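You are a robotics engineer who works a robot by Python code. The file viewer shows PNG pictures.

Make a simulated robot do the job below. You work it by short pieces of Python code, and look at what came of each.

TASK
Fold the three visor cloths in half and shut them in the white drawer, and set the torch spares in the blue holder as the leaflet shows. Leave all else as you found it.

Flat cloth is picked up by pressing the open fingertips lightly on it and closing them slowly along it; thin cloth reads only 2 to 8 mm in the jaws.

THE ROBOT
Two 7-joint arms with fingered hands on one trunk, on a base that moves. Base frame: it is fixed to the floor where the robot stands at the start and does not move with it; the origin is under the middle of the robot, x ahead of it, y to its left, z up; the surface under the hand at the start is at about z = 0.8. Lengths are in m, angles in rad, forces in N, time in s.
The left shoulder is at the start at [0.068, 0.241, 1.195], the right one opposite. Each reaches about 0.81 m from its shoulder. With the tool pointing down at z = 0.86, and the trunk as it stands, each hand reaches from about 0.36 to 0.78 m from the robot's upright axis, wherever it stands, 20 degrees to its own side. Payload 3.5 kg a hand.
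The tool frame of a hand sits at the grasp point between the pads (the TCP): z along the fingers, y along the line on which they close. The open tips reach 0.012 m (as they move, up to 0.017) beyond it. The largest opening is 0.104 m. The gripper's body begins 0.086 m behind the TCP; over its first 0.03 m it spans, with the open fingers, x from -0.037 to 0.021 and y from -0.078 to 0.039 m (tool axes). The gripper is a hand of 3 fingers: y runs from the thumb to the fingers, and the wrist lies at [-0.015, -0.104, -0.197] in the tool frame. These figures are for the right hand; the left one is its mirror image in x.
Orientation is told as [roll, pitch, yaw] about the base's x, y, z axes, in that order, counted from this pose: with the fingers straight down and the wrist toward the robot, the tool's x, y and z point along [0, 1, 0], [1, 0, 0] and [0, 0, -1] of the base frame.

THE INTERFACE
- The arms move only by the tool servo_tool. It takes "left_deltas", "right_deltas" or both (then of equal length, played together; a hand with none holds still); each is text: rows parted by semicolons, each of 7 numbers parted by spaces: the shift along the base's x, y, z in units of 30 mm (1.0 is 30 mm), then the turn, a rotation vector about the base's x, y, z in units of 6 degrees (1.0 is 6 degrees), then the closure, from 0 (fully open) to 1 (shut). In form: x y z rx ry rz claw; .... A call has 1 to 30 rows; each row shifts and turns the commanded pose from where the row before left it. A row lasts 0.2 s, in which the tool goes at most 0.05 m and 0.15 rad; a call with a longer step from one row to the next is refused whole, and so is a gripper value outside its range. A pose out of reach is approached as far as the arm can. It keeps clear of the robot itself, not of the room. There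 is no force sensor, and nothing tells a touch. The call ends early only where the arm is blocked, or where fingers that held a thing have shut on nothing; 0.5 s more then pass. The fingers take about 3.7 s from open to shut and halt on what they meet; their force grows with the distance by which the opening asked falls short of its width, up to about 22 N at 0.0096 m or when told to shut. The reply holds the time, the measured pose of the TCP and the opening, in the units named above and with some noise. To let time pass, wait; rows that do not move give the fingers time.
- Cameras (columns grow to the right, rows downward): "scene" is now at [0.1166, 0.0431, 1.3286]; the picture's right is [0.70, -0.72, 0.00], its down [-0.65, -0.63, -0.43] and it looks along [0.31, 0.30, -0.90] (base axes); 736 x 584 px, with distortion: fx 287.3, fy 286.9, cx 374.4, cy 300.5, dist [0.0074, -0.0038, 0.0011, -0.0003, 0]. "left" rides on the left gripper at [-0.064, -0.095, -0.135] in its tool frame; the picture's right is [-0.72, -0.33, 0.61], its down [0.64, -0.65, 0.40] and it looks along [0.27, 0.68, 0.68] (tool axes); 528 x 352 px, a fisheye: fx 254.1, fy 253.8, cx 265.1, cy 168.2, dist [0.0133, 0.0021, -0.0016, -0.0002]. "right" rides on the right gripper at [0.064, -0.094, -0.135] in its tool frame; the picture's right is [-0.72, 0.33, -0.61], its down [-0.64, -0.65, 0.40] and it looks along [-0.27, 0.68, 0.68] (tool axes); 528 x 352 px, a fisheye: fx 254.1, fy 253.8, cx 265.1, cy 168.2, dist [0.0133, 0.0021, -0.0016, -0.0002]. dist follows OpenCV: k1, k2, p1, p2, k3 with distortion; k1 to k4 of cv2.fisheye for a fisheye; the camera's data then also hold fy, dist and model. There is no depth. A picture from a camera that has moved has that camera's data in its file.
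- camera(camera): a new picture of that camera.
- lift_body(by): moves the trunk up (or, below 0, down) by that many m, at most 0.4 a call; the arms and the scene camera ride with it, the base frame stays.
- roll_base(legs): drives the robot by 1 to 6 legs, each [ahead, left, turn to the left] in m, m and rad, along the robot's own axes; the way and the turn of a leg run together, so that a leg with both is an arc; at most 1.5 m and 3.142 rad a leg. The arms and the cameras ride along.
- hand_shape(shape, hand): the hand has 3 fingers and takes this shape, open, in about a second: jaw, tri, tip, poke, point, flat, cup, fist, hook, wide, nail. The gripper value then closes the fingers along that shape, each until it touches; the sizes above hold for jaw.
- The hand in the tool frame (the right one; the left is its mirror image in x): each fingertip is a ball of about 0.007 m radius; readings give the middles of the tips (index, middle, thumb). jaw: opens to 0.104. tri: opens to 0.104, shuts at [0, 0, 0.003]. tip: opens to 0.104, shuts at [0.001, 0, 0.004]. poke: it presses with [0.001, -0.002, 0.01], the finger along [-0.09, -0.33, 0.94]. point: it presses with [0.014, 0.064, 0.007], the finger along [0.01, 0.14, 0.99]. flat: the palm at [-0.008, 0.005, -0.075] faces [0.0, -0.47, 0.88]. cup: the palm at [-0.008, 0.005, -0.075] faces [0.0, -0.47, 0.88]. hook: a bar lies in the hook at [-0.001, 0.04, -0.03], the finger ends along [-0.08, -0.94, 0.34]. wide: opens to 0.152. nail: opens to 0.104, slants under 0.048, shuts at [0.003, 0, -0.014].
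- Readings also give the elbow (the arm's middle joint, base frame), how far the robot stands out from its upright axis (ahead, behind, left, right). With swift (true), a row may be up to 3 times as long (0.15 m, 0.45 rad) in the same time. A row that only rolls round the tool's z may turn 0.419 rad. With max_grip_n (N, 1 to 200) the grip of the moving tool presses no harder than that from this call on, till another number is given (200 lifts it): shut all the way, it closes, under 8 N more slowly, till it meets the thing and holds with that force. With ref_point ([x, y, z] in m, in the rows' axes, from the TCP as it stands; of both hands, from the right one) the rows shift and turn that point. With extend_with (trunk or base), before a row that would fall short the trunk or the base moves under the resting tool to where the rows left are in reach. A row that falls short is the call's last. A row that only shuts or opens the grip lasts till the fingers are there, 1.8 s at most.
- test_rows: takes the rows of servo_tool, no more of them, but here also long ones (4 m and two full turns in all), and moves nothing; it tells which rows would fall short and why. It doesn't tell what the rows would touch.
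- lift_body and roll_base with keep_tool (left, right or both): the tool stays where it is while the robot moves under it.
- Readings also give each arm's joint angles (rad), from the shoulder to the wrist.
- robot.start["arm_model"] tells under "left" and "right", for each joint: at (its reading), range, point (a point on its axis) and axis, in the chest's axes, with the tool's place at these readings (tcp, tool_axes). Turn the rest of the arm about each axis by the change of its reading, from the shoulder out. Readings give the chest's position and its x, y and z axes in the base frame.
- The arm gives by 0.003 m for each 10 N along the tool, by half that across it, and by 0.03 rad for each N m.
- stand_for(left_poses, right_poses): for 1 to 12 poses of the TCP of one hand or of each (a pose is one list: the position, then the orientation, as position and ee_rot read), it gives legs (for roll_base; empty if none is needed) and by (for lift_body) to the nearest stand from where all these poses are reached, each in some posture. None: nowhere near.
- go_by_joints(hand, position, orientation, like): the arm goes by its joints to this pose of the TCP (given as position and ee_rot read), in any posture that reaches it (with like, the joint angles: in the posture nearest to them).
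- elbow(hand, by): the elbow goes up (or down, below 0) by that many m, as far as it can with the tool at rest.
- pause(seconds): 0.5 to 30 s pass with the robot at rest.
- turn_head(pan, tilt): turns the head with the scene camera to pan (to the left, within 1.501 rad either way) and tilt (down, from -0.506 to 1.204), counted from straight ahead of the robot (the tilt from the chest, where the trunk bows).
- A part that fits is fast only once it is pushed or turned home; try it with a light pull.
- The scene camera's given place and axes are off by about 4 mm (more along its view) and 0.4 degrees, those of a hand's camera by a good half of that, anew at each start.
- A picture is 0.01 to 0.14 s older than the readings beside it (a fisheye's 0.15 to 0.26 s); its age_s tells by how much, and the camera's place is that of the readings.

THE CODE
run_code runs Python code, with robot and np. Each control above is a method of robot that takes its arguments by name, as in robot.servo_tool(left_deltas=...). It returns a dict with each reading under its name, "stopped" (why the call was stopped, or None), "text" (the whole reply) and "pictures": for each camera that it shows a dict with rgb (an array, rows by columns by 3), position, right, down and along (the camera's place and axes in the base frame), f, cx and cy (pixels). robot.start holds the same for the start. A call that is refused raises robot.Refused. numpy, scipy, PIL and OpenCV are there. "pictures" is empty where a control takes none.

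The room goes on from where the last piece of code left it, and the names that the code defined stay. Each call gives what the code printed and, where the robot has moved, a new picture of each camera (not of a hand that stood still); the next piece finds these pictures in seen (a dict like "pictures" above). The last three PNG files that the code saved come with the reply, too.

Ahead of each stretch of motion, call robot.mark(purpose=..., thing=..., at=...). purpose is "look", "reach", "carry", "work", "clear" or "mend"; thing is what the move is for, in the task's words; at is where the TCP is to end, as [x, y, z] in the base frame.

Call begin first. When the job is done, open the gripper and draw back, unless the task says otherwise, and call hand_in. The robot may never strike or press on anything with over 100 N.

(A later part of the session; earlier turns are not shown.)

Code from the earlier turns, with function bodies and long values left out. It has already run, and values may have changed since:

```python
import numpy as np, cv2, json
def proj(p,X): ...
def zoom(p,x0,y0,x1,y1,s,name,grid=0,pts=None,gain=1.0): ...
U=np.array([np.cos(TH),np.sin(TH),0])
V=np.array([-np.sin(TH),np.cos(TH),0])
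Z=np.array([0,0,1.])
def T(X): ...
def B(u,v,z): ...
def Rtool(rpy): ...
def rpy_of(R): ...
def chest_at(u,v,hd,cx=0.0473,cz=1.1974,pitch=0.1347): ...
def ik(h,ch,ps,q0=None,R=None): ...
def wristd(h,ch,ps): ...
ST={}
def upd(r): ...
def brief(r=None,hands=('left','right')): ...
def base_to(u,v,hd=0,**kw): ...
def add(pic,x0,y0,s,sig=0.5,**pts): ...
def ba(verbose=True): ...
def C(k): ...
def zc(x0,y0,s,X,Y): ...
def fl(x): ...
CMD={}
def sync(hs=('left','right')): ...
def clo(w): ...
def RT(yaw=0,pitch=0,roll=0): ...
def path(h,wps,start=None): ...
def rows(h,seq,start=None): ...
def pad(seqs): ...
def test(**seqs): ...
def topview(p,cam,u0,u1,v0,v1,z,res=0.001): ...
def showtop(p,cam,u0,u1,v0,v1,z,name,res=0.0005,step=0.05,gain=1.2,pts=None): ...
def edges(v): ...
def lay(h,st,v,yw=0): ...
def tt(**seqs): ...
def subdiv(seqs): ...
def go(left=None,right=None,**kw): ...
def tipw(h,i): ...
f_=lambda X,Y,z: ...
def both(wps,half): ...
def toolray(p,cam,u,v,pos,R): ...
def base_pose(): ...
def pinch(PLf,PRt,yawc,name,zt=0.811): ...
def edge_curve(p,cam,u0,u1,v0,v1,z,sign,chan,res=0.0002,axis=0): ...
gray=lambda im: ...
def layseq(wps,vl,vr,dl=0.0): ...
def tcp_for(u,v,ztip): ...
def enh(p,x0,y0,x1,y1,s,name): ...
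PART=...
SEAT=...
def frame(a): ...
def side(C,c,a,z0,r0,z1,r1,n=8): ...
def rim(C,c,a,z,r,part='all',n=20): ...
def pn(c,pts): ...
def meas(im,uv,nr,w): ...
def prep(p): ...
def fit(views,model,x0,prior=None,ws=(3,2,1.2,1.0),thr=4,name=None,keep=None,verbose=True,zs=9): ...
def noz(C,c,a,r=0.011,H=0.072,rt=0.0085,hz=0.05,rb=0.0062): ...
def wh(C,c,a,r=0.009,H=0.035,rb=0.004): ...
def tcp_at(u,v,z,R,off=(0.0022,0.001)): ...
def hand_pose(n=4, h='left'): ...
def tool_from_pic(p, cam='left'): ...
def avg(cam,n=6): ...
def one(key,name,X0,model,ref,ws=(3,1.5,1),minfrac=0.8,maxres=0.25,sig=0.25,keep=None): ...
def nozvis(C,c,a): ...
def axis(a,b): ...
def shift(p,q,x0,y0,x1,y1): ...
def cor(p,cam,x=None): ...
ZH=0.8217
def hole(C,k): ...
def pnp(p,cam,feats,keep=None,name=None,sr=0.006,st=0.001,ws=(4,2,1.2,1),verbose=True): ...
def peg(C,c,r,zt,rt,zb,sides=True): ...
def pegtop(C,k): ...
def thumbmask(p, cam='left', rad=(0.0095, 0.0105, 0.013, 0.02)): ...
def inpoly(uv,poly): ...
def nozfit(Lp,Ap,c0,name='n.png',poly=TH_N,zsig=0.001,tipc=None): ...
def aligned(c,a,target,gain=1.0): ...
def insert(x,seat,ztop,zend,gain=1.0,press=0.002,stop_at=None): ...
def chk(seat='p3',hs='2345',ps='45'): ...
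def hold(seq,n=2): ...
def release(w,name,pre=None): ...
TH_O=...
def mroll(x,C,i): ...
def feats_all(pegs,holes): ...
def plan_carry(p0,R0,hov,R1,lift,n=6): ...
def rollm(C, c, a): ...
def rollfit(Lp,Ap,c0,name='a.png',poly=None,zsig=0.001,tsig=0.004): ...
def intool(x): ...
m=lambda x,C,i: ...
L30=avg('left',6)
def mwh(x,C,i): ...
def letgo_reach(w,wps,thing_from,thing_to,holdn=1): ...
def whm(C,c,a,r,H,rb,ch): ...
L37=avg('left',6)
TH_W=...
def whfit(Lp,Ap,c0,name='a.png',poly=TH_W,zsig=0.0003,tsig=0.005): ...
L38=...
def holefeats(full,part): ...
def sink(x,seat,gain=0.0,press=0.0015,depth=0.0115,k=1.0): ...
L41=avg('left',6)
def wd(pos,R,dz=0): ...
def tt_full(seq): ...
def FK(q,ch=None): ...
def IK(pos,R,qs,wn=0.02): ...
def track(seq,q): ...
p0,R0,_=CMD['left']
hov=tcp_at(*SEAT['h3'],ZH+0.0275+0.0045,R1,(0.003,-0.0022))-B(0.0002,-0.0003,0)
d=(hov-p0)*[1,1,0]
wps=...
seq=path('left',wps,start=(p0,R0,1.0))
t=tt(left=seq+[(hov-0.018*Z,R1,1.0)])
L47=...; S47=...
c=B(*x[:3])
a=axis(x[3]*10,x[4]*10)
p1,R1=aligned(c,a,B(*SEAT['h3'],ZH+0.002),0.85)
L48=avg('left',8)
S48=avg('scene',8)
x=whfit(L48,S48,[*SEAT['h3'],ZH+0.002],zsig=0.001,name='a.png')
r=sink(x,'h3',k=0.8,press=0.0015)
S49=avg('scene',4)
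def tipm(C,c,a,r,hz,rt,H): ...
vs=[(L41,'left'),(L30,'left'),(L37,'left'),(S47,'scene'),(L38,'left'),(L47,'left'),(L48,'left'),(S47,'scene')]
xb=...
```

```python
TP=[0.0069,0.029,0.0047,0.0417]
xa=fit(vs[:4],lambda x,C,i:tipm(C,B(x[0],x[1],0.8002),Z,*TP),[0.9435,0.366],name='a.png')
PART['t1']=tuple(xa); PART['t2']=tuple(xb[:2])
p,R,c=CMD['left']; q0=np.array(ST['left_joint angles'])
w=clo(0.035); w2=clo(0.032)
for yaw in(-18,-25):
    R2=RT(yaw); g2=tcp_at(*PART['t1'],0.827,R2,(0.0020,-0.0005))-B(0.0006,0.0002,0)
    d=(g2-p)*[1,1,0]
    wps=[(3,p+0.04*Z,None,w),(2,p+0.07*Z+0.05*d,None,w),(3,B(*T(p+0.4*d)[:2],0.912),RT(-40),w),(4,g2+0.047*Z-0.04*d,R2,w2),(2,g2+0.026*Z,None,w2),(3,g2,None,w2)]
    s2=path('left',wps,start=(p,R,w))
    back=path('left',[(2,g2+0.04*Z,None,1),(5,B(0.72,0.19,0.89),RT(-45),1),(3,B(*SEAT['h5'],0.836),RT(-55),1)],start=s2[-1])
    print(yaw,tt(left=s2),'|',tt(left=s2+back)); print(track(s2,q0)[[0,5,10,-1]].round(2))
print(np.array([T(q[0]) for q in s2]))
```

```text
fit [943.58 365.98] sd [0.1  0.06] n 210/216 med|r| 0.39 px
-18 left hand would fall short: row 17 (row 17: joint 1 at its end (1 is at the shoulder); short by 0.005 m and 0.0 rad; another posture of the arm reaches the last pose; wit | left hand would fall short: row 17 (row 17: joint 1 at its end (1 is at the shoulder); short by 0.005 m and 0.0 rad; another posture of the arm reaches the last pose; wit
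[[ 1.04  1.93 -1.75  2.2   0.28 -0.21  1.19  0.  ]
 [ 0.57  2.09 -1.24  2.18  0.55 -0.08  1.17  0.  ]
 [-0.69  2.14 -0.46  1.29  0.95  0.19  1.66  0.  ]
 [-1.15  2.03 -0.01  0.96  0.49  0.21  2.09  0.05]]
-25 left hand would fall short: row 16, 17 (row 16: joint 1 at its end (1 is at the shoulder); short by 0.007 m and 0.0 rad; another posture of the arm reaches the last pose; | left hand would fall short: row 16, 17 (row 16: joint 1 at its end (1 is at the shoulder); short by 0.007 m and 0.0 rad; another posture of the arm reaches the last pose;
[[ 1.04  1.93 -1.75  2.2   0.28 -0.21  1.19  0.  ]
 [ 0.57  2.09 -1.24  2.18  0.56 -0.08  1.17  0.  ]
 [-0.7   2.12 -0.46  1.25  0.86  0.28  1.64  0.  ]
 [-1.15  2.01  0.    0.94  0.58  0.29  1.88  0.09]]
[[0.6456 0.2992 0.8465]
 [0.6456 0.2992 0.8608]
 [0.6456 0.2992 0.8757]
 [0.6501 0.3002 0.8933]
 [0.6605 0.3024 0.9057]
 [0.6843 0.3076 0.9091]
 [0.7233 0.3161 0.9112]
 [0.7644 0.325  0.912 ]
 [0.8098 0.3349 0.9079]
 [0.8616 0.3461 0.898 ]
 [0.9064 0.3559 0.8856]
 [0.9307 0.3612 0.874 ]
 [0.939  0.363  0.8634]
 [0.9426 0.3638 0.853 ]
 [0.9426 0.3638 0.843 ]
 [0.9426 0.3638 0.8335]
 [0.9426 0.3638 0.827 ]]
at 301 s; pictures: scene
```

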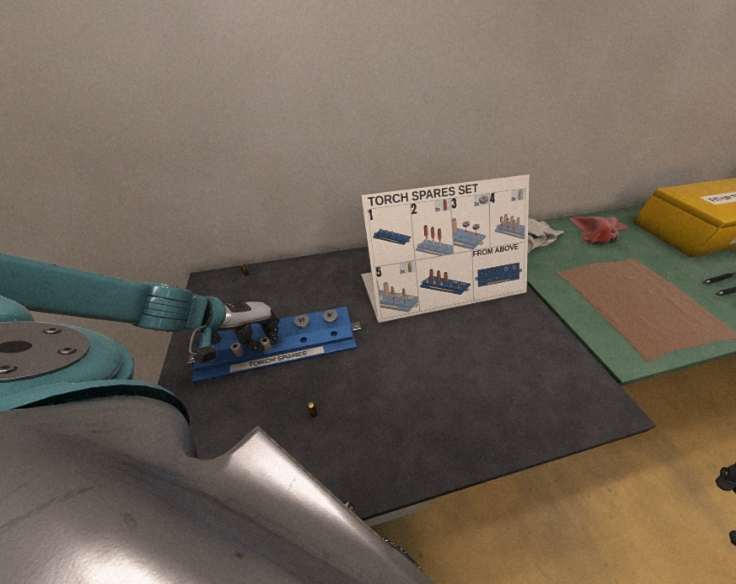

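```python
res={}
for yaw in(-20,-28):
  for ym,dv in((-55,0),(-62,0),(-50,-0.03),(-55,-0.02),(-70,0)):
    R2=RT(yaw); g2=tcp_at(*PART['t1'],0.827,R2,(0.0020,-0.0005))-B(0.0006,0.0002,0)
    d=(g2-p)*[1,1,0]
    wps=[(3,p+0.04*Z,None,w),(2,p+0.07*Z+0.05*d,None,w),(3,B(*T(p+0.4*d)[:2],0.912)+dv*V,RT(ym),w),(5,g2+0.047*Z-0.04*d,R2,w2),(2,g2+0.026*Z,None,w2),(3,g2,None,w2)]
    s2=path('left',wps,start=(p,R,w)); res[(yaw,ym,dv)]=wps
    back=path('left',[(2,g2+0.04*Z,None,1),(5,B(0.72,0.19,0.89),RT(-45),1),(3,B(*SEAT['h5'],0.836),RT(-55),1)],start=s2[-1])
    print(yaw,ym,dv,tt(left=s2+back)[:100],track(s2,q0)[-1].round(2))
```

```text
-20 -55 0 left hand would fall short: row 18 (row 18: joint 1 at its end (1 is at the shoulder); short by 0.00 [-1.15  2.02 -0.    0.95  0.52  0.23  2.03  0.06]
-20 -62 0 left hand would fall short: row 18 (row 18: joint 1 at its end (1 is at the shoulder); short by 0.00 [-1.15  2.02 -0.    0.95  0.51  0.23  2.03  0.06]
-20 -50 -0.03 left hand would fall short: row 18 (row 18: joint 1 at its end (1 is at the shoulder); short by 0.00 [-1.15  2.03 -0.    0.95  0.52  0.23  2.02  0.06]
-20 -55 -0.02 left hand would fall short: row 18 (row 18: joint 1 at its end (1 is at the shoulder); short by 0.00 [-1.15  2.02 -0.    0.95  0.52  0.23  2.03  0.06]
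-20 -70 0 left hand would fall short: row 18 (row 18: joint 1 at its end (1 is at the shoulder); short by 0.00 [-1.15  2.02  0.    0.95  0.51  0.23  2.03  0.06]
-28 -55 0 left hand would fall short: row 17, 18 (row 17: joint 1 at its end (1 is at the shoulder); short by  [-1.15  2.01  0.    0.93  0.61  0.32  1.81  0.11]
-28 -62 0 left hand would fall short: row 17, 18 (row 17: joint 1 at its end (1 is at the shoulder); short by  [-1.15  2.01  0.    0.93  0.61  0.32  1.81  0.11]
-28 -50 -0.03 left hand would fall short: row 16, 17, 18 (row 16: joint 1 at its end (1 is at the shoulder); short [-1.15  2.01  0.    0.93  0.61  0.32  1.81  0.11]
-28 -55 -0.02 left hand would fall short: row 16, 17, 18 (row 16: joint 1 at its end (1 is at the shoulder); short [-1.15  2.01  0.    0.93  0.61  0.32  1.81  0.11]
-28 -70 0 left hand would fall short: row 17, 18 (row 17: joint 1 at its end (1 is at the shoulder); short by  [-1.15  2.01  0.    0.93  0.61  0.32  1.81  0.11]
at 301 s; pictures: scene
```

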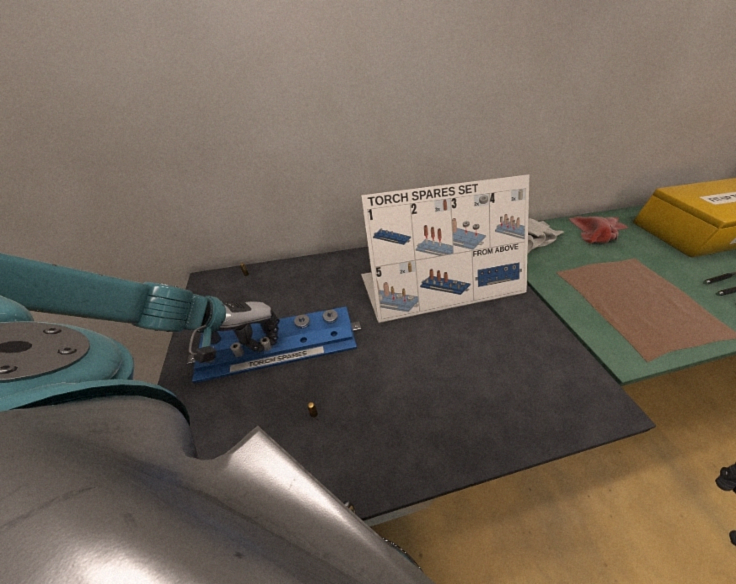

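```python
res={}
for yaw in(-20,):
  for v1,v2,ym in((0.225,0.25,-35),(0.225,0.22,-35),(0.20,0.22,-35),(0.225,0.25,-20),(0.225,0.25,-50)):
    R2=RT(yaw); g2=tcp_at(*PART['t1'],0.827,R2,(0.0020,-0.0005))-B(0.0006,0.0002,0)
    wps=[(3,p+0.036*Z,None,w),(3,B(0.675,v1+0.015,0.895),RT(-45),w),(4,B(0.80,v2,0.89),RT(ym),w),(5,g2+0.04*Z-0.008*U-0.008*V,R2,w2),(2,g2+0.024*Z,None,w2),(3,g2,None,w2)]
    s2=path('left',wps,start=(p,R,w)); res[(yaw,v1,v2,ym)]=wps
    back=path('left',[(2,g2+0.04*Z,None,1),(5,B(0.72,0.19,0.89),RT(-45),1),(3,B(*SEAT['h5'],0.836),RT(-55),1)],start=s2[-1])
    print(yaw,v1,v2,ym,tt(left=s2+back)[:100],track(s2,q0)[-1].round(2))
print(T(ST['left_elbow']))
qn,e=IK(g2,R2,np.array([0.7,1.075,-0.482,0.899,1.26,-0.785,-0.169])); print(qn,e,T(FK(qn)[2][3]))
```

```text
-20 0.225 0.25 -35 every row is in reach [ 0.81  1.35 -1.08  0.88  1.69 -0.51 -0.01  0.  ]
-20 0.225 0.22 -35 every row is in reach [ 0.82  1.35 -1.09  0.88  1.69 -0.51 -0.01  0.  ]
-20 0.2 0.22 -35 every row is in reach [ 0.85  1.35 -1.13  0.88  1.71 -0.51 -0.01  0.  ]
-20 0.225 0.25 -20 every row is in reach [ 0.84  1.35 -1.12  0.88  1.71 -0.51 -0.01  0.  ]
-20 0.225 0.25 -50 every row is in reach [ 0.81  1.35 -1.08  0.88  1.69 -0.51 -0.01  0.  ]
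[0.5188 0.5783 1.233 ]
[ 0.45378843  1.23623032 -0.40885851  0.88361395  1.37848378 -0.67240819 -0.0210816 ] 0.00028899065956897255 [0.5874 0.4753 1.0996]
at 301 s; pictures: scene
```

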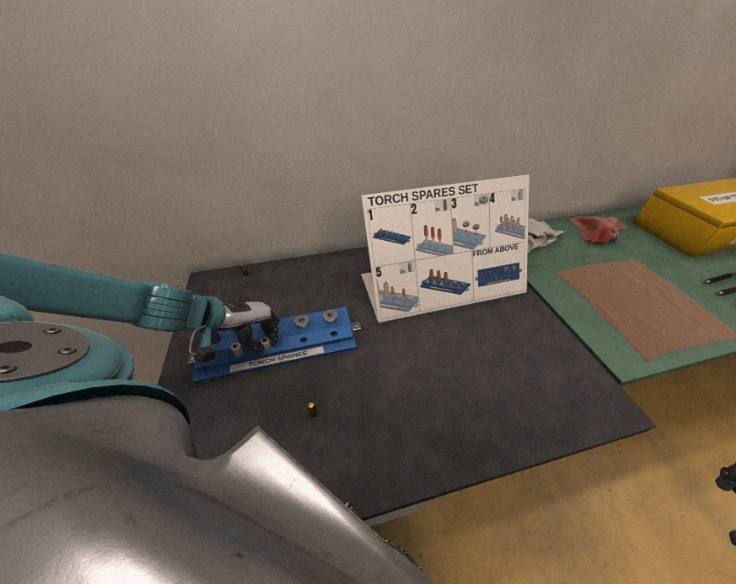

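```python
wps=res[(-20,0.225,0.25,-35)]; print(np.array([T(q[0]) for q in path('left',wps,start=(p,R,w))]))
r=letgo_reach(w,wps,"white sleeve (torch spare)","brass tip (torch spare)"); print(r['left_fingertips'])
L50=avg('left',8); S50=avg('scene',8)
zoom(L50,230,170,330,270,9,'b.png',grid=10,gain=2.0)
zoom(S50,190,220,350,385,6,'c.png',grid=10,gain=1.5)
def tipfit(Lp,Ap,c0,name='a.png',poly=TH_W,zsig=0.0003,tsig=0.005,t0=(0,0)):
    def m(x,C,i):
        c=B(*x[:3]); a=axis(x[3]*10,x[4]*10); return tipm(C,c,a,*TP)+rim(C,c,a,TP[3]-0.0005,TP[2],'near',12)
    views=[(Lp,'left')]+([(Ap,'scene')] if Ap is not None else [])
    x=fit(views,m,[*c0,*t0],prior=lambda x:[(x[2]-c0[2])/zsig,x[3]/tsig,x[4]/tsig],keep=lambda i,uv:~inpoly(uv,poly) if i==0 else np.ones(len(uv),bool),name=name,thr=3)
    print('tilt deg (toward u, v)',np.degrees(x[3:]*10).round(2)); return x
x=tipfit(L50,None,[*PART['t1'],0.8002],poly=TH_O,zsig=0.0001,tsig=0.0003); intool(x)
```

```text
[[0.6456 0.2992 0.8462]
 [0.6456 0.2992 0.8598]
 [0.6456 0.2992 0.8717]
 [0.65   0.2839 0.8819]
 [0.6609 0.2553 0.8911]
 [0.675  0.24   0.895 ]
 [0.6973 0.2407 0.8946]
 [0.7303 0.2428 0.8935]
 [0.7669 0.246  0.8919]
 [0.8    0.25   0.89  ]
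 [0.8316 0.2628 0.8873]
 [0.8653 0.2874 0.8834]
 [0.8967 0.3162 0.8785]
 [0.9214 0.3415 0.873 ]
 [0.9348 0.3557 0.867 ]
 [0.9403 0.3613 0.8595]
 [0.9428 0.3637 0.851 ]
 [0.9428 0.3637 0.8421]
 [0.9428 0.3637 0.8332]
 [0.9428 0.3637 0.827 ]]
opened 0.0334 None
t=306.4 stopped=None 
  left uvz=[0.9416 0.3634 0.8275] rpy=[  0.2  -0.4 -20. ] w=0.0306 q=[0.717, 1.34, -0.946, 0.902, 1.621, -0.525, 0.016]
  err left [-1.2 -0.3  0.5] [-0.02 -0.46 -0.03]
[[-0.0059, 0.0235, 0.0034], [0.0111, 0.0209, 0.0024], [-0.0001, -0.0247, 0.0034]]
fit [944.03 366.32 800.22  -0.07   0.06] sd [0.15 0.07 0.1  0.28 0.23] n 56/61 med|r| 0.15 px
tilt deg (toward u, v) [-0.04  0.03]
in tool [ 3.4  1.1 27.3]
at 306 s; pictures: scene, left, b.png, c.png, a.png
```

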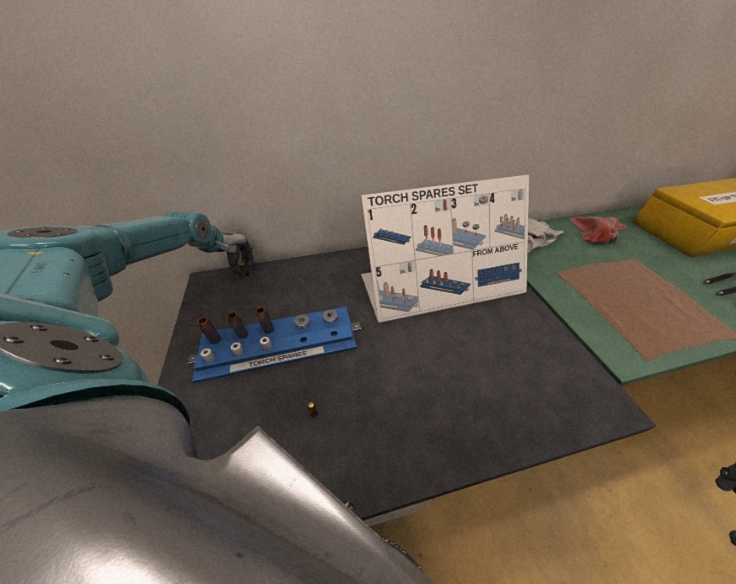

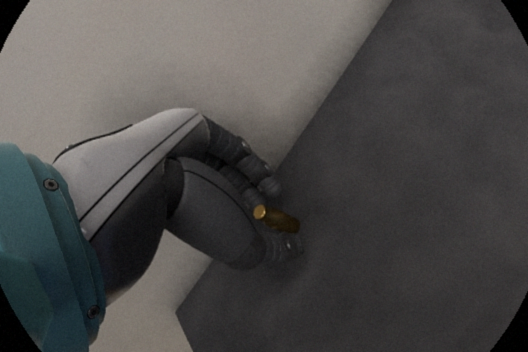

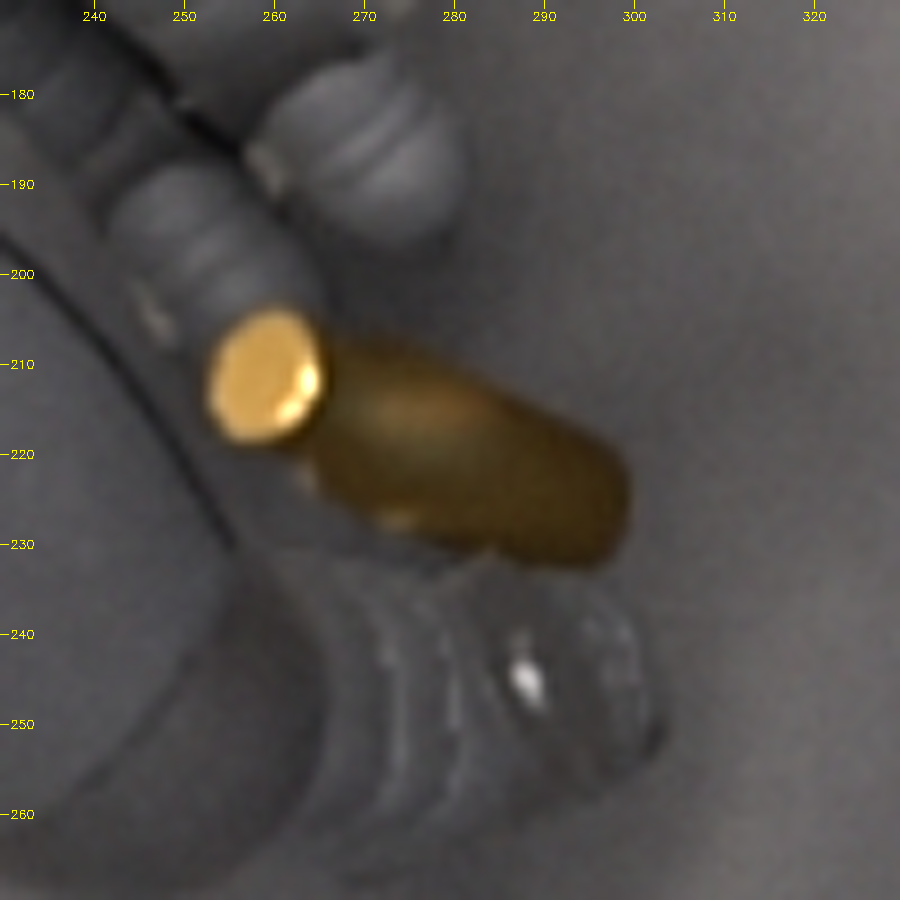

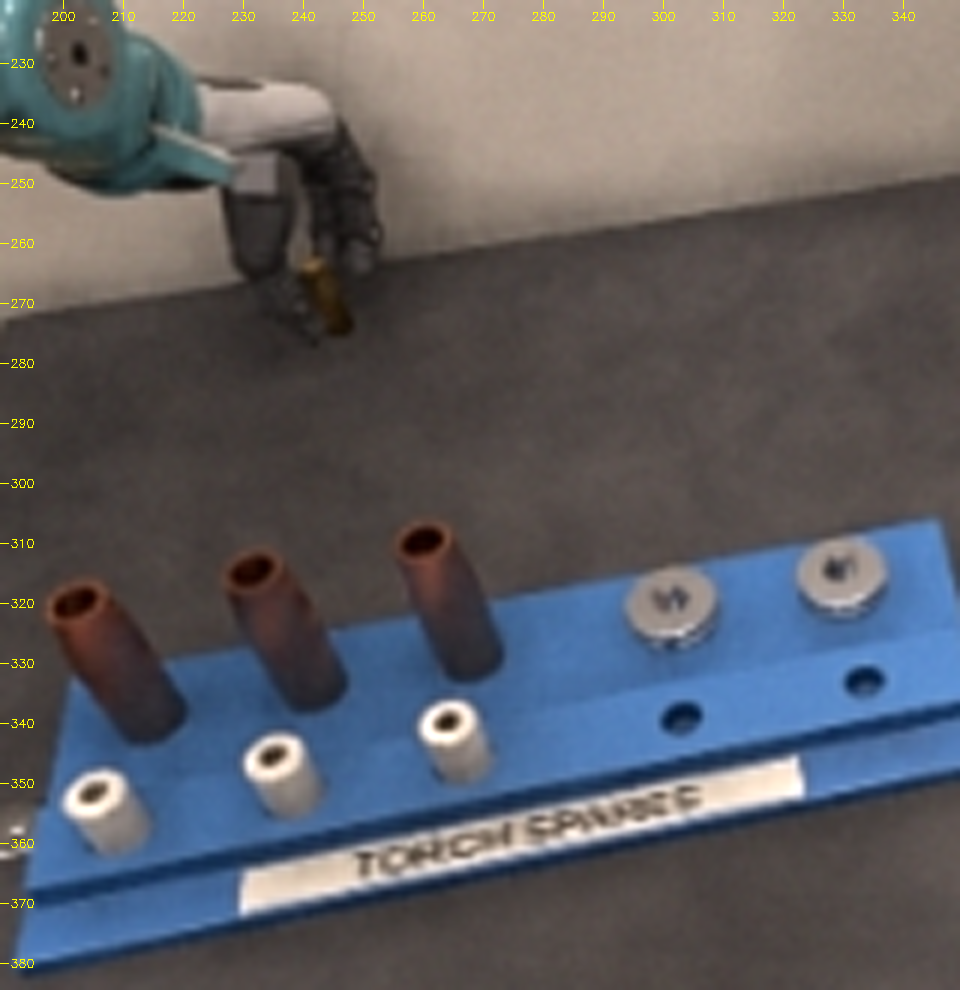

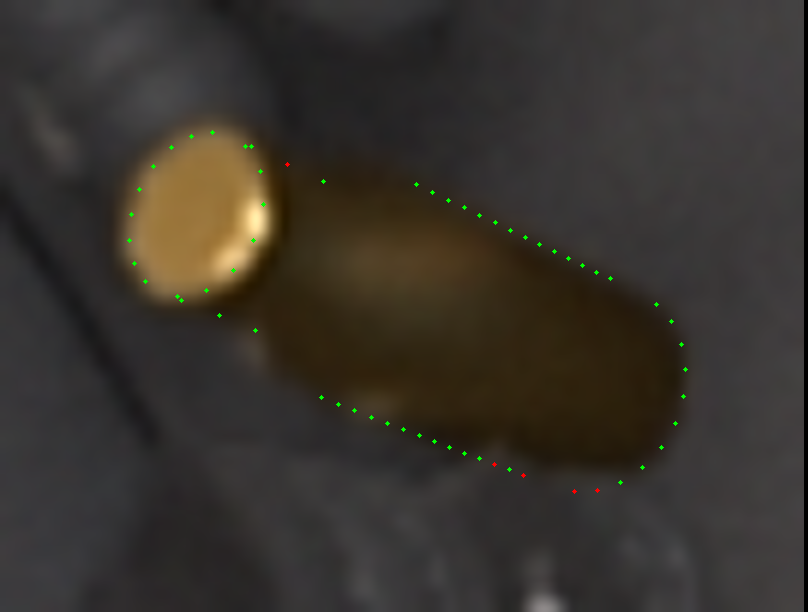

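```python
p0,R0,_=CMD['left']
r=go(left=[(p0,R0,1.0)],max_grip_n=9); print(r['left_fingertips'])
L51=avg('left',8); S51=avg('scene',8)
zoom(L51,230,170,330,270,9,'b.png',grid=10,gain=2.2)
zoom(S51,215,225,275,290,12,'c.png',grid=10,gain=1.8)
```

```text
t=308.1 stopped=None 
  left uvz=[0.9428 0.3633 0.8271] rpy=[  0.1   0.  -19.9] w=0.0041 q=[0.726, 1.333, -0.944, 0.888, 1.623, -0.541, 0.005]
  err left [ 0.1 -0.4  0.1] [ 0.1  -0.06  0.08]
[[-0.0064, 0.0084, 0.004], [0.0108, 0.0115, 0.0043], [-0.0004, -0.0097, 0.0032]]
at 308 s; pictures: scene, left, b.png, c.png
```

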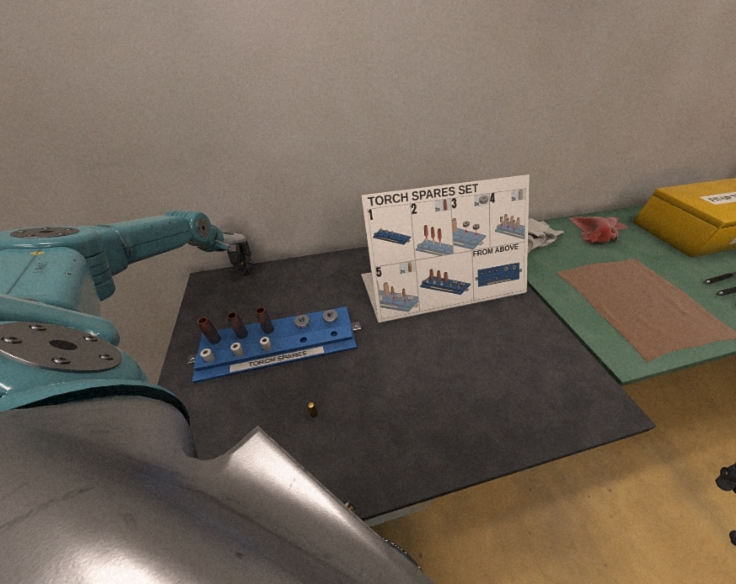

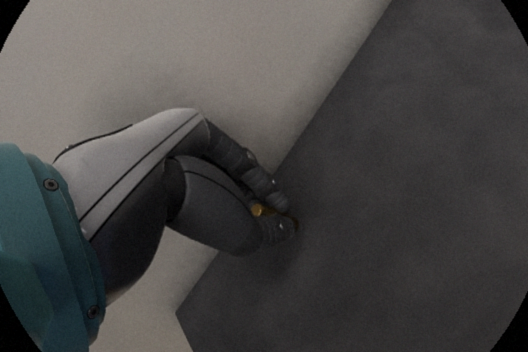

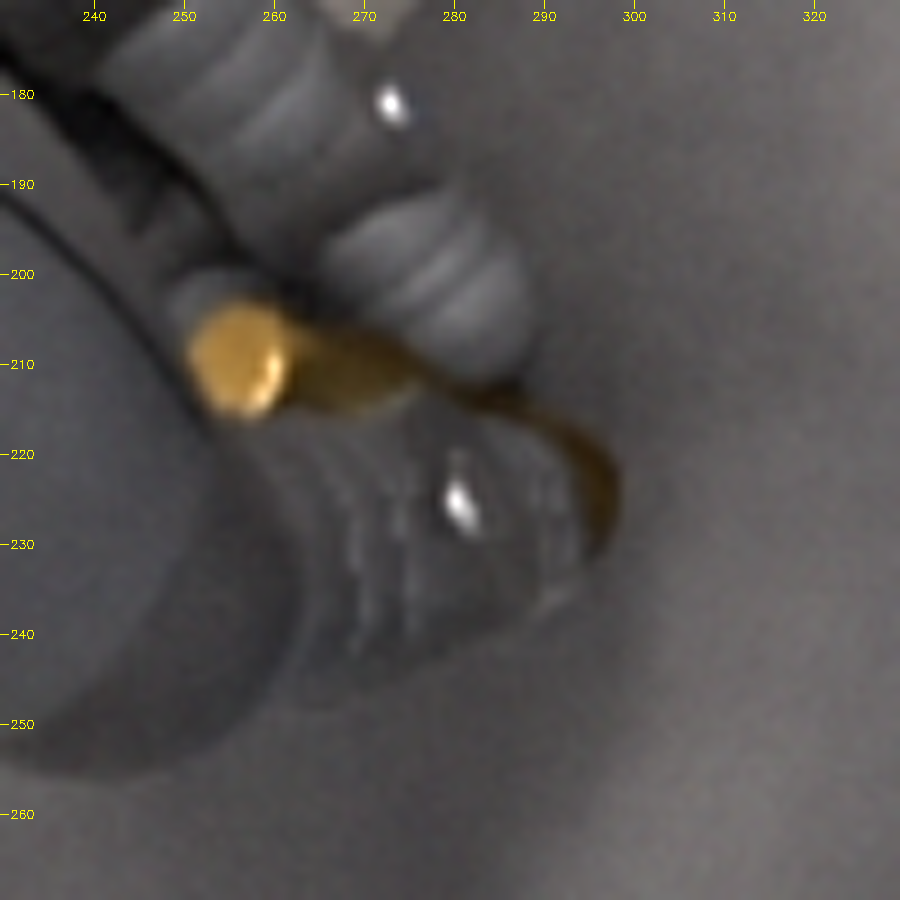

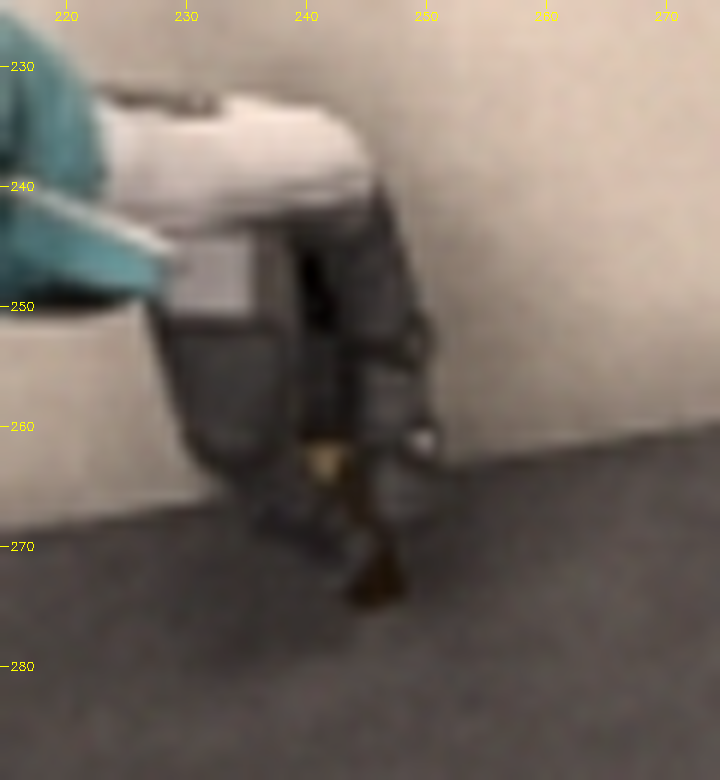

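```python
TH_T=np.array([(225,180),(251,214),(254,217.5),(259,217),(262,213.5),(272,212),(275,208.5),(287,209),(289,216),(293,219),(295.5,226),(296,231.5),(300,245),(290,280),(200,280),(200,185)],float)
x=tipfit(L51,None,[0.9455,0.366,0.8002],poly=TH_T,zsig=0.0002,name='a.png'); o=intool(x)
Rm=Rtool(ST['left_ee_rot']); at=Rm.T@axis(x[3]*10,x[4]*10); print('axis in tool',at)
R1=RT(-50); hov=B(*SEAT['h5'],ZH+0.005)-R1@o
d=(hov-p0)*[1,1,0]
wps=[(3,p0+0.026*Z-0.012*U,None,1.0),(4,B(0.86,0.275,0.878),RT(-29),1.0),(4,B(0.72,0.175,0.882),RT(-43),1.0),(3,hov+0.013*Z+0.006*U,R1,1.0),(2,hov,None,1.0)]
seq=path('left',wps,start=(p0,R0,1.0)); t=tt(left=seq+[(hov-0.018*Z,R1,1.0)]); print(t); print(np.array([np.r_[T(q[0]),wd(q[0],q[1])] for q in seq]).round(3))
```

```text
fit [945.65 366.72 800.23   6.71   0.56] sd [0.24 0.18 0.2  0.73 0.55] n 27/61 med|r| 0.13 px
tilt deg (toward u, v) [3.84 0.32]
in tool [ 4.1  1.5 26.9]
axis in tool [ 0.0300073   0.06105822 -0.99768304]
every row is in reach
[[0.94  0.364 0.834 0.545]
 [0.936 0.364 0.844 0.538]
 [0.931 0.364 0.853 0.531]
 [0.921 0.354 0.861 0.519]
 [0.904 0.331 0.868 0.501]
 [0.883 0.302 0.874 0.48 ]
 [0.86  0.275 0.878 0.46 ]
 [0.83  0.248 0.88  0.435]
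 [0.792 0.219 0.881 0.405]
 [0.753 0.193 0.882 0.376]
 [0.72  0.175 0.882 0.352]
 [0.69  0.164 0.879 0.332]
 [0.662 0.155 0.873 0.315]
 [0.647 0.152 0.867 0.308]
 [0.644 0.152 0.859 0.308]
 [0.641 0.152 0.854 0.309]]
at 308 s; pictures: scene, a.png
```

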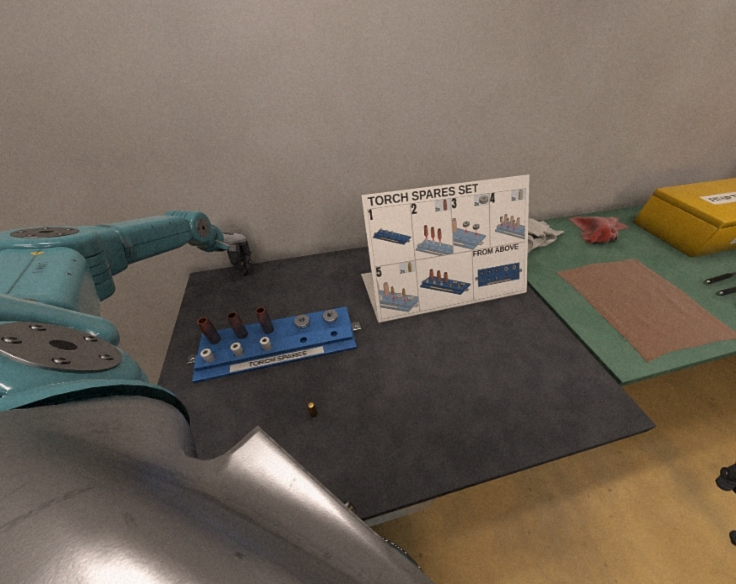

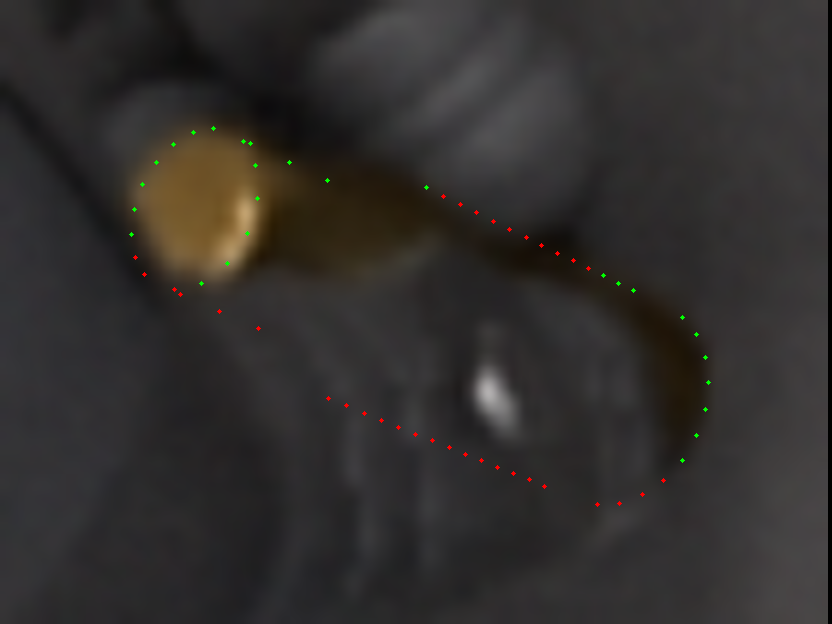

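```python
R1=RT(-70); hov=B(*SEAT['h5'],ZH+0.005)-R1@o
wps=[(3,p0+0.026*Z-0.012*U,None,1.0),(4,B(0.86,0.275,0.878),RT(-34),1.0),(4,B(0.72,0.175,0.882),RT(-58),1.0),(3,hov+0.013*Z+0.006*U,R1,1.0),(2,hov,None,1.0)]
seq=path('left',wps,start=(p0,R0,1.0)); t=tt(left=seq+[(hov-0.018*Z,R1,1.0)]); print(t)
if 'every' in t:
    robot.mark(purpose="carry", thing="brass tip (torch spare)", at=list(hov-0.016*Z))
    r=go(left=hold(seq,2)); print(r['left_fingertips'])
    L52=avg('left',10); S52=avg('scene',10)
    zoom(L52,230,170,330,270,9,'b.png',grid=10,gain=2.0)
    zoom(S52,295,295,365,355,14,'c.png',grid=10,gain=1.8)
```

```text
every row is in reach
t=311.9 stopped=None 
  left uvz=[0.6408 0.1531 0.8532] rpy=[  0.    0.1 -69.8] w=0.0053 q=[0.59, 1.517, -0.967, 2.133, 0.883, -0.585, 0.562]
  err left [-0.3  0.1 -0.4] [0.11 0.01 0.18]
[[-0.0058, 0.0072, 0.0041], [0.0111, 0.0102, 0.004], [-0.0006, -0.0109, 0.0026]]
at 312 s; pictures: scene, left, b.png, c.png
```

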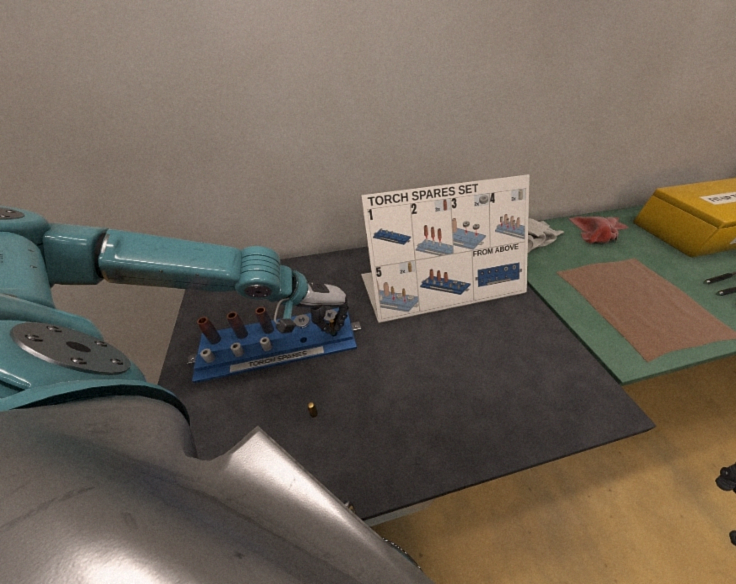

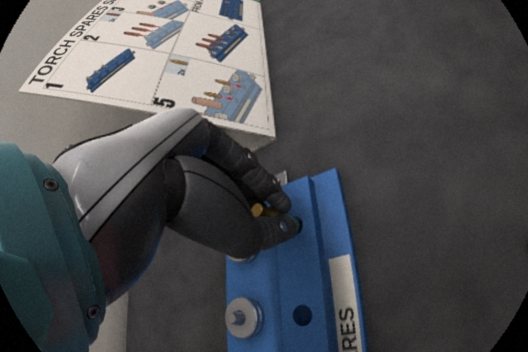

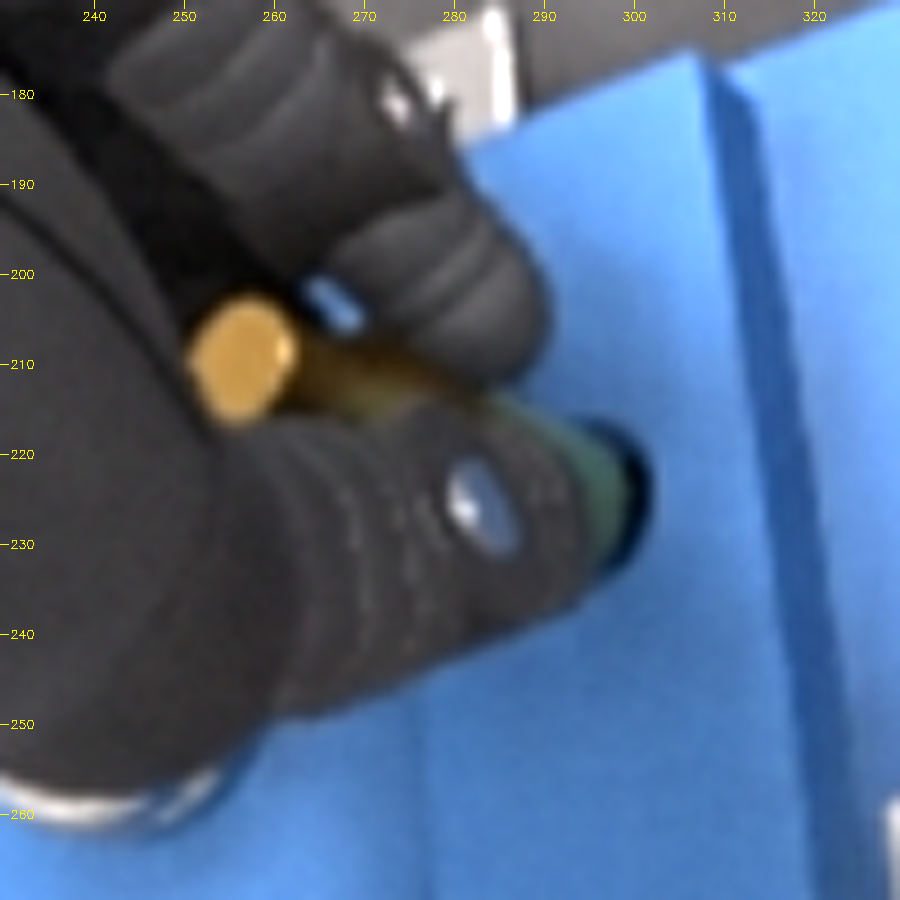

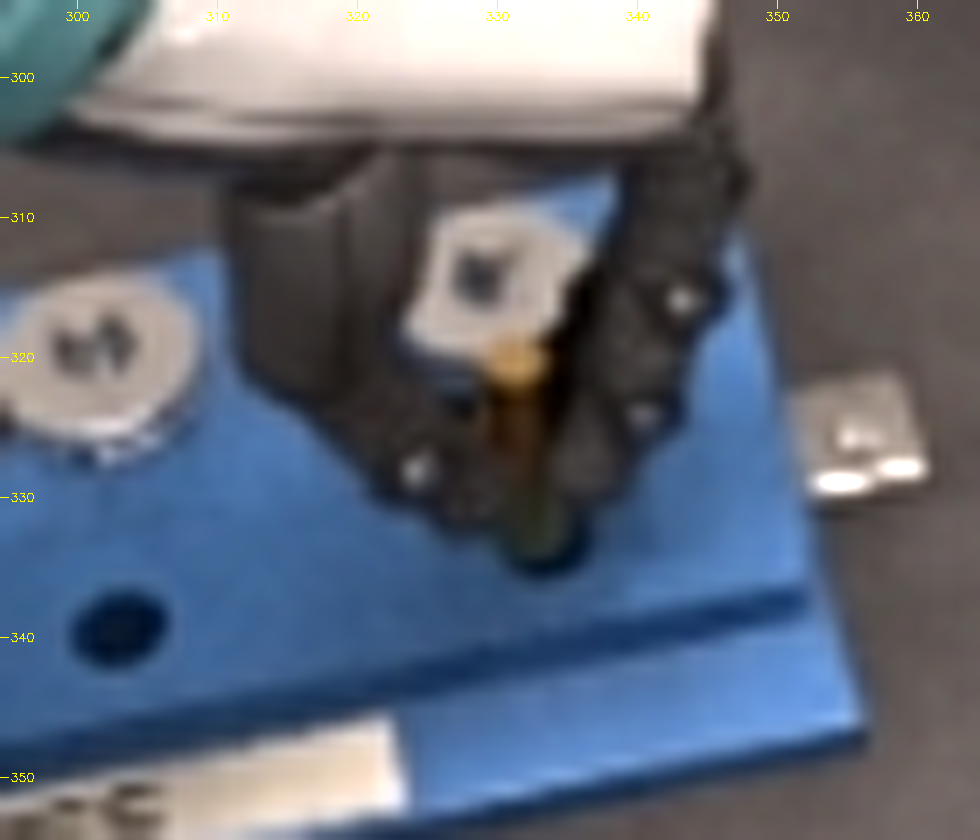

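```python
def tipfit2(Lp,Ap,c0,name='a.png',poly=TH_T,zsig=0.0007,tsig=0.01,t0=(0,0)):
    def m(x,C,i):
        c=B(*x[:3]); a=axis(x[3]*10,x[4]*10)
        top=rim(C,c,a,TP[3]-0.0003,TP[2]+0.0002,'all',20)
        if i==0: return top+rim(C,c,a,0.0005,TP[0],'near',24)+side(C,c,a,0.0,TP[0],0.012,TP[0],8)
        return top+rim(C,c,a,0.0005,TP[0],'near',14)+side(C,c,a,0.0,TP[0],0.008,TP[0],3)
    views=[(Lp,'left')]+([(Ap,'scene')] if Ap is not None else [])
    x=fit(views,m,[*c0,*t0],prior=lambda x:[(x[2]-c0[2])/zsig,x[3]/tsig,x[4]/tsig],keep=lambda i,uv:~inpoly(uv,poly) if i==0 else np.ones(len(uv),bool),name=name,thr=3,ws=(1.5,1.2,1.0))
    print('tilt deg (toward u, v)',np.degrees(x[3:]*10).round(2)); return x
TH_T=np.array([(225,180),(250,212),(253,218),(259,217.5),(262,214),(272,213),(275,208.5),(284,209),(285,214.5),(291,218.5),(294.5,222),(296,228),(296,233),(300,245),(290,280),(200,280),(200,185)],float)
pnp(L52,'left',holefeats(['h4'],['h5']),keep=lambda uv:~inpoly(uv,TH_T),sr=0.002)
pnp(S52,'scene',holefeats(['h4'],['h5']),sr=0.001,st=0.0005)
zf=ST['left_position'][2]-0.0269
Rm=Rtool(ST['left_ee_rot']); a0=T(Rm@at); print(a0)
x=tipfit2(L52,S52,[*SEAT['h5'],zf],poly=TH_T,t0=a0[:2]/10); intool(x); print((x[:2]-SEAT['h5'])*1000)
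for dz in(-0.001,0,0.001):
    x1=tipfit2(L52,None,[*SEAT['h5'],zf+dz],poly=TH_T,zsig=0.0001,name=None,t0=a0[:2]/10); print((x1[:2]-SEAT['h5'])*1000)
```

```text
pnp left [-0.01  0.06  0.01] [1.   0.97 0.3 ] n 32/35 med 0.14
pnp scene [0.02 0.01 0.01] [ 0.06 -0.12  0.02] n 35/35 med 0.09
[ 0.0499 -0.0488  0.9976]
fit [643.92 153.74 826.01   6.35  -1.9 ] sd [0.32 0.28 0.42 0.76 0.65] n 65/83 med|r| 0.26 px
tilt deg (toward u, v) [ 3.64 -1.09]
in tool [ 3.1  0.5 27.2]
[-1.58739157  0.73838095]
fit [644.56 153.38 825.3    5.15  -2.38] sd [0.25 0.26 0.1  0.74 0.74] n 33/49 med|r| 0.43 px
tilt deg (toward u, v) [ 2.95 -1.37]
[-0.94317016  0.37775333]
fit [644.1  153.83 826.3    5.13  -1.64] sd [0.24 0.27 0.1  0.68 0.75] n 29/49 med|r| 0.31 px
tilt deg (toward u, v) [ 2.94 -0.94]
[-1.40328103  0.83419211]
fit [643.7  154.2  827.29   5.97  -1.22] sd [0.22 0.29 0.1  0.82 0.8 ] n 23/49 med|r| 0.22 px
tilt deg (toward u, v) [ 3.42 -0.7 ]
[-1.80146478  1.1968105 ]
at 312 s; pictures: a.png
```

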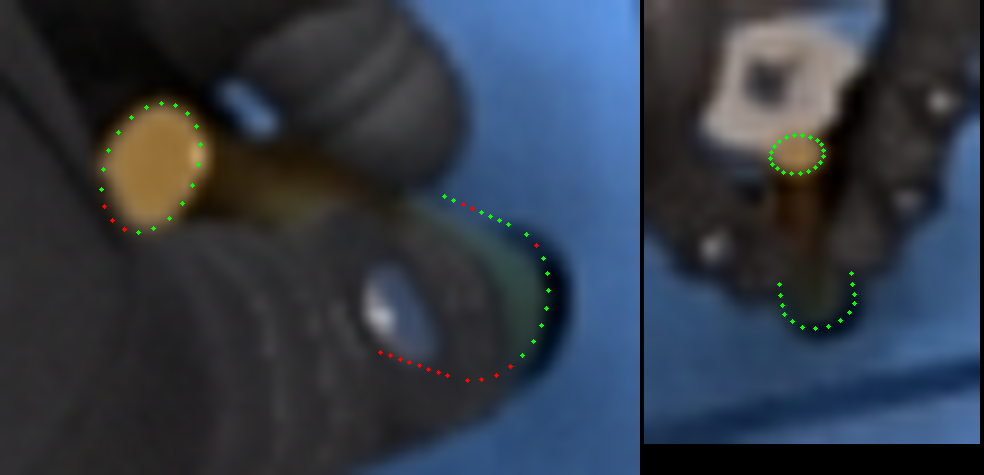

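```python
xx=x.copy(); xx[0]+=0.0002; xx[3]=0.0057
c=B(*xx[:3]); a=axis(xx[3]*10,xx[4]*10)
p1,R1=aligned(c,a,B(*SEAT['h5'],ZH+0.0017),0.85)
r=go(left=hold(path('left',[(2,p1,R1,None)]),2)); print(r['left_fingertips'])
L53=avg('left',10); S53=avg('scene',10)
pnp(L53,'left',holefeats(['h4'],['h5']),keep=lambda uv:~inpoly(uv,TH_T),sr=0.002,ws=(2,1.2,1))
S53['dx']=S52['dx']; pnp(S53,'scene',holefeats(['h4'],[]),sr=0.001,st=0.0005)
x=tipfit2(L53,S53,[*SEAT['h5'],ZH+0.0017],poly=TH_T); intool(x); print((x[:2]-SEAT['h5'])*1000)
zoom(L53,270,200,320,250,18,'b.png',grid=10,gain=2.2,pts=proj(cor(L53,'left'),np.array([q[0] for q in hole(L53['position'],'h5')])))
zoom(S53,315,310,350,345,24,'c.png',grid=10,gain=2.2)
```

```text
t=312.8 stopped=None 
  left uvz=[0.6411 0.1528 0.8515] rpy=[  2.   -1.7 -69.8] w=0.0053 q=[0.567, 1.524, -0.974, 2.157, 0.745, -0.569, 0.663]
  err left [-0.1  0.1  0.7] [0.06 0.29 0.21]
[[-0.0058, 0.0072, 0.0041], [0.0111, 0.0102, 0.004], [-0.0006, -0.0109, 0.0026]]
pnp left [-0.    0.04 -0.01] [0.9  0.68 0.28] n 33/35 med 0.13
pnp scene [0.02 0.01 0.  ] [ 0.06 -0.15  0.02] n 24/24 med 0.08
fit [643.04 153.68 823.65   8.37  -3.16] sd [0.28 0.26 0.43 0.73 0.69] n 67/83 med|r| 0.27 px
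tilt deg (toward u, v) [ 4.8  -1.81]
in tool [ 1.2 -1.  27.9]
[-2.4672673   0.67942363]
at 313 s; pictures: scene, a.png, b.png, c.png
```

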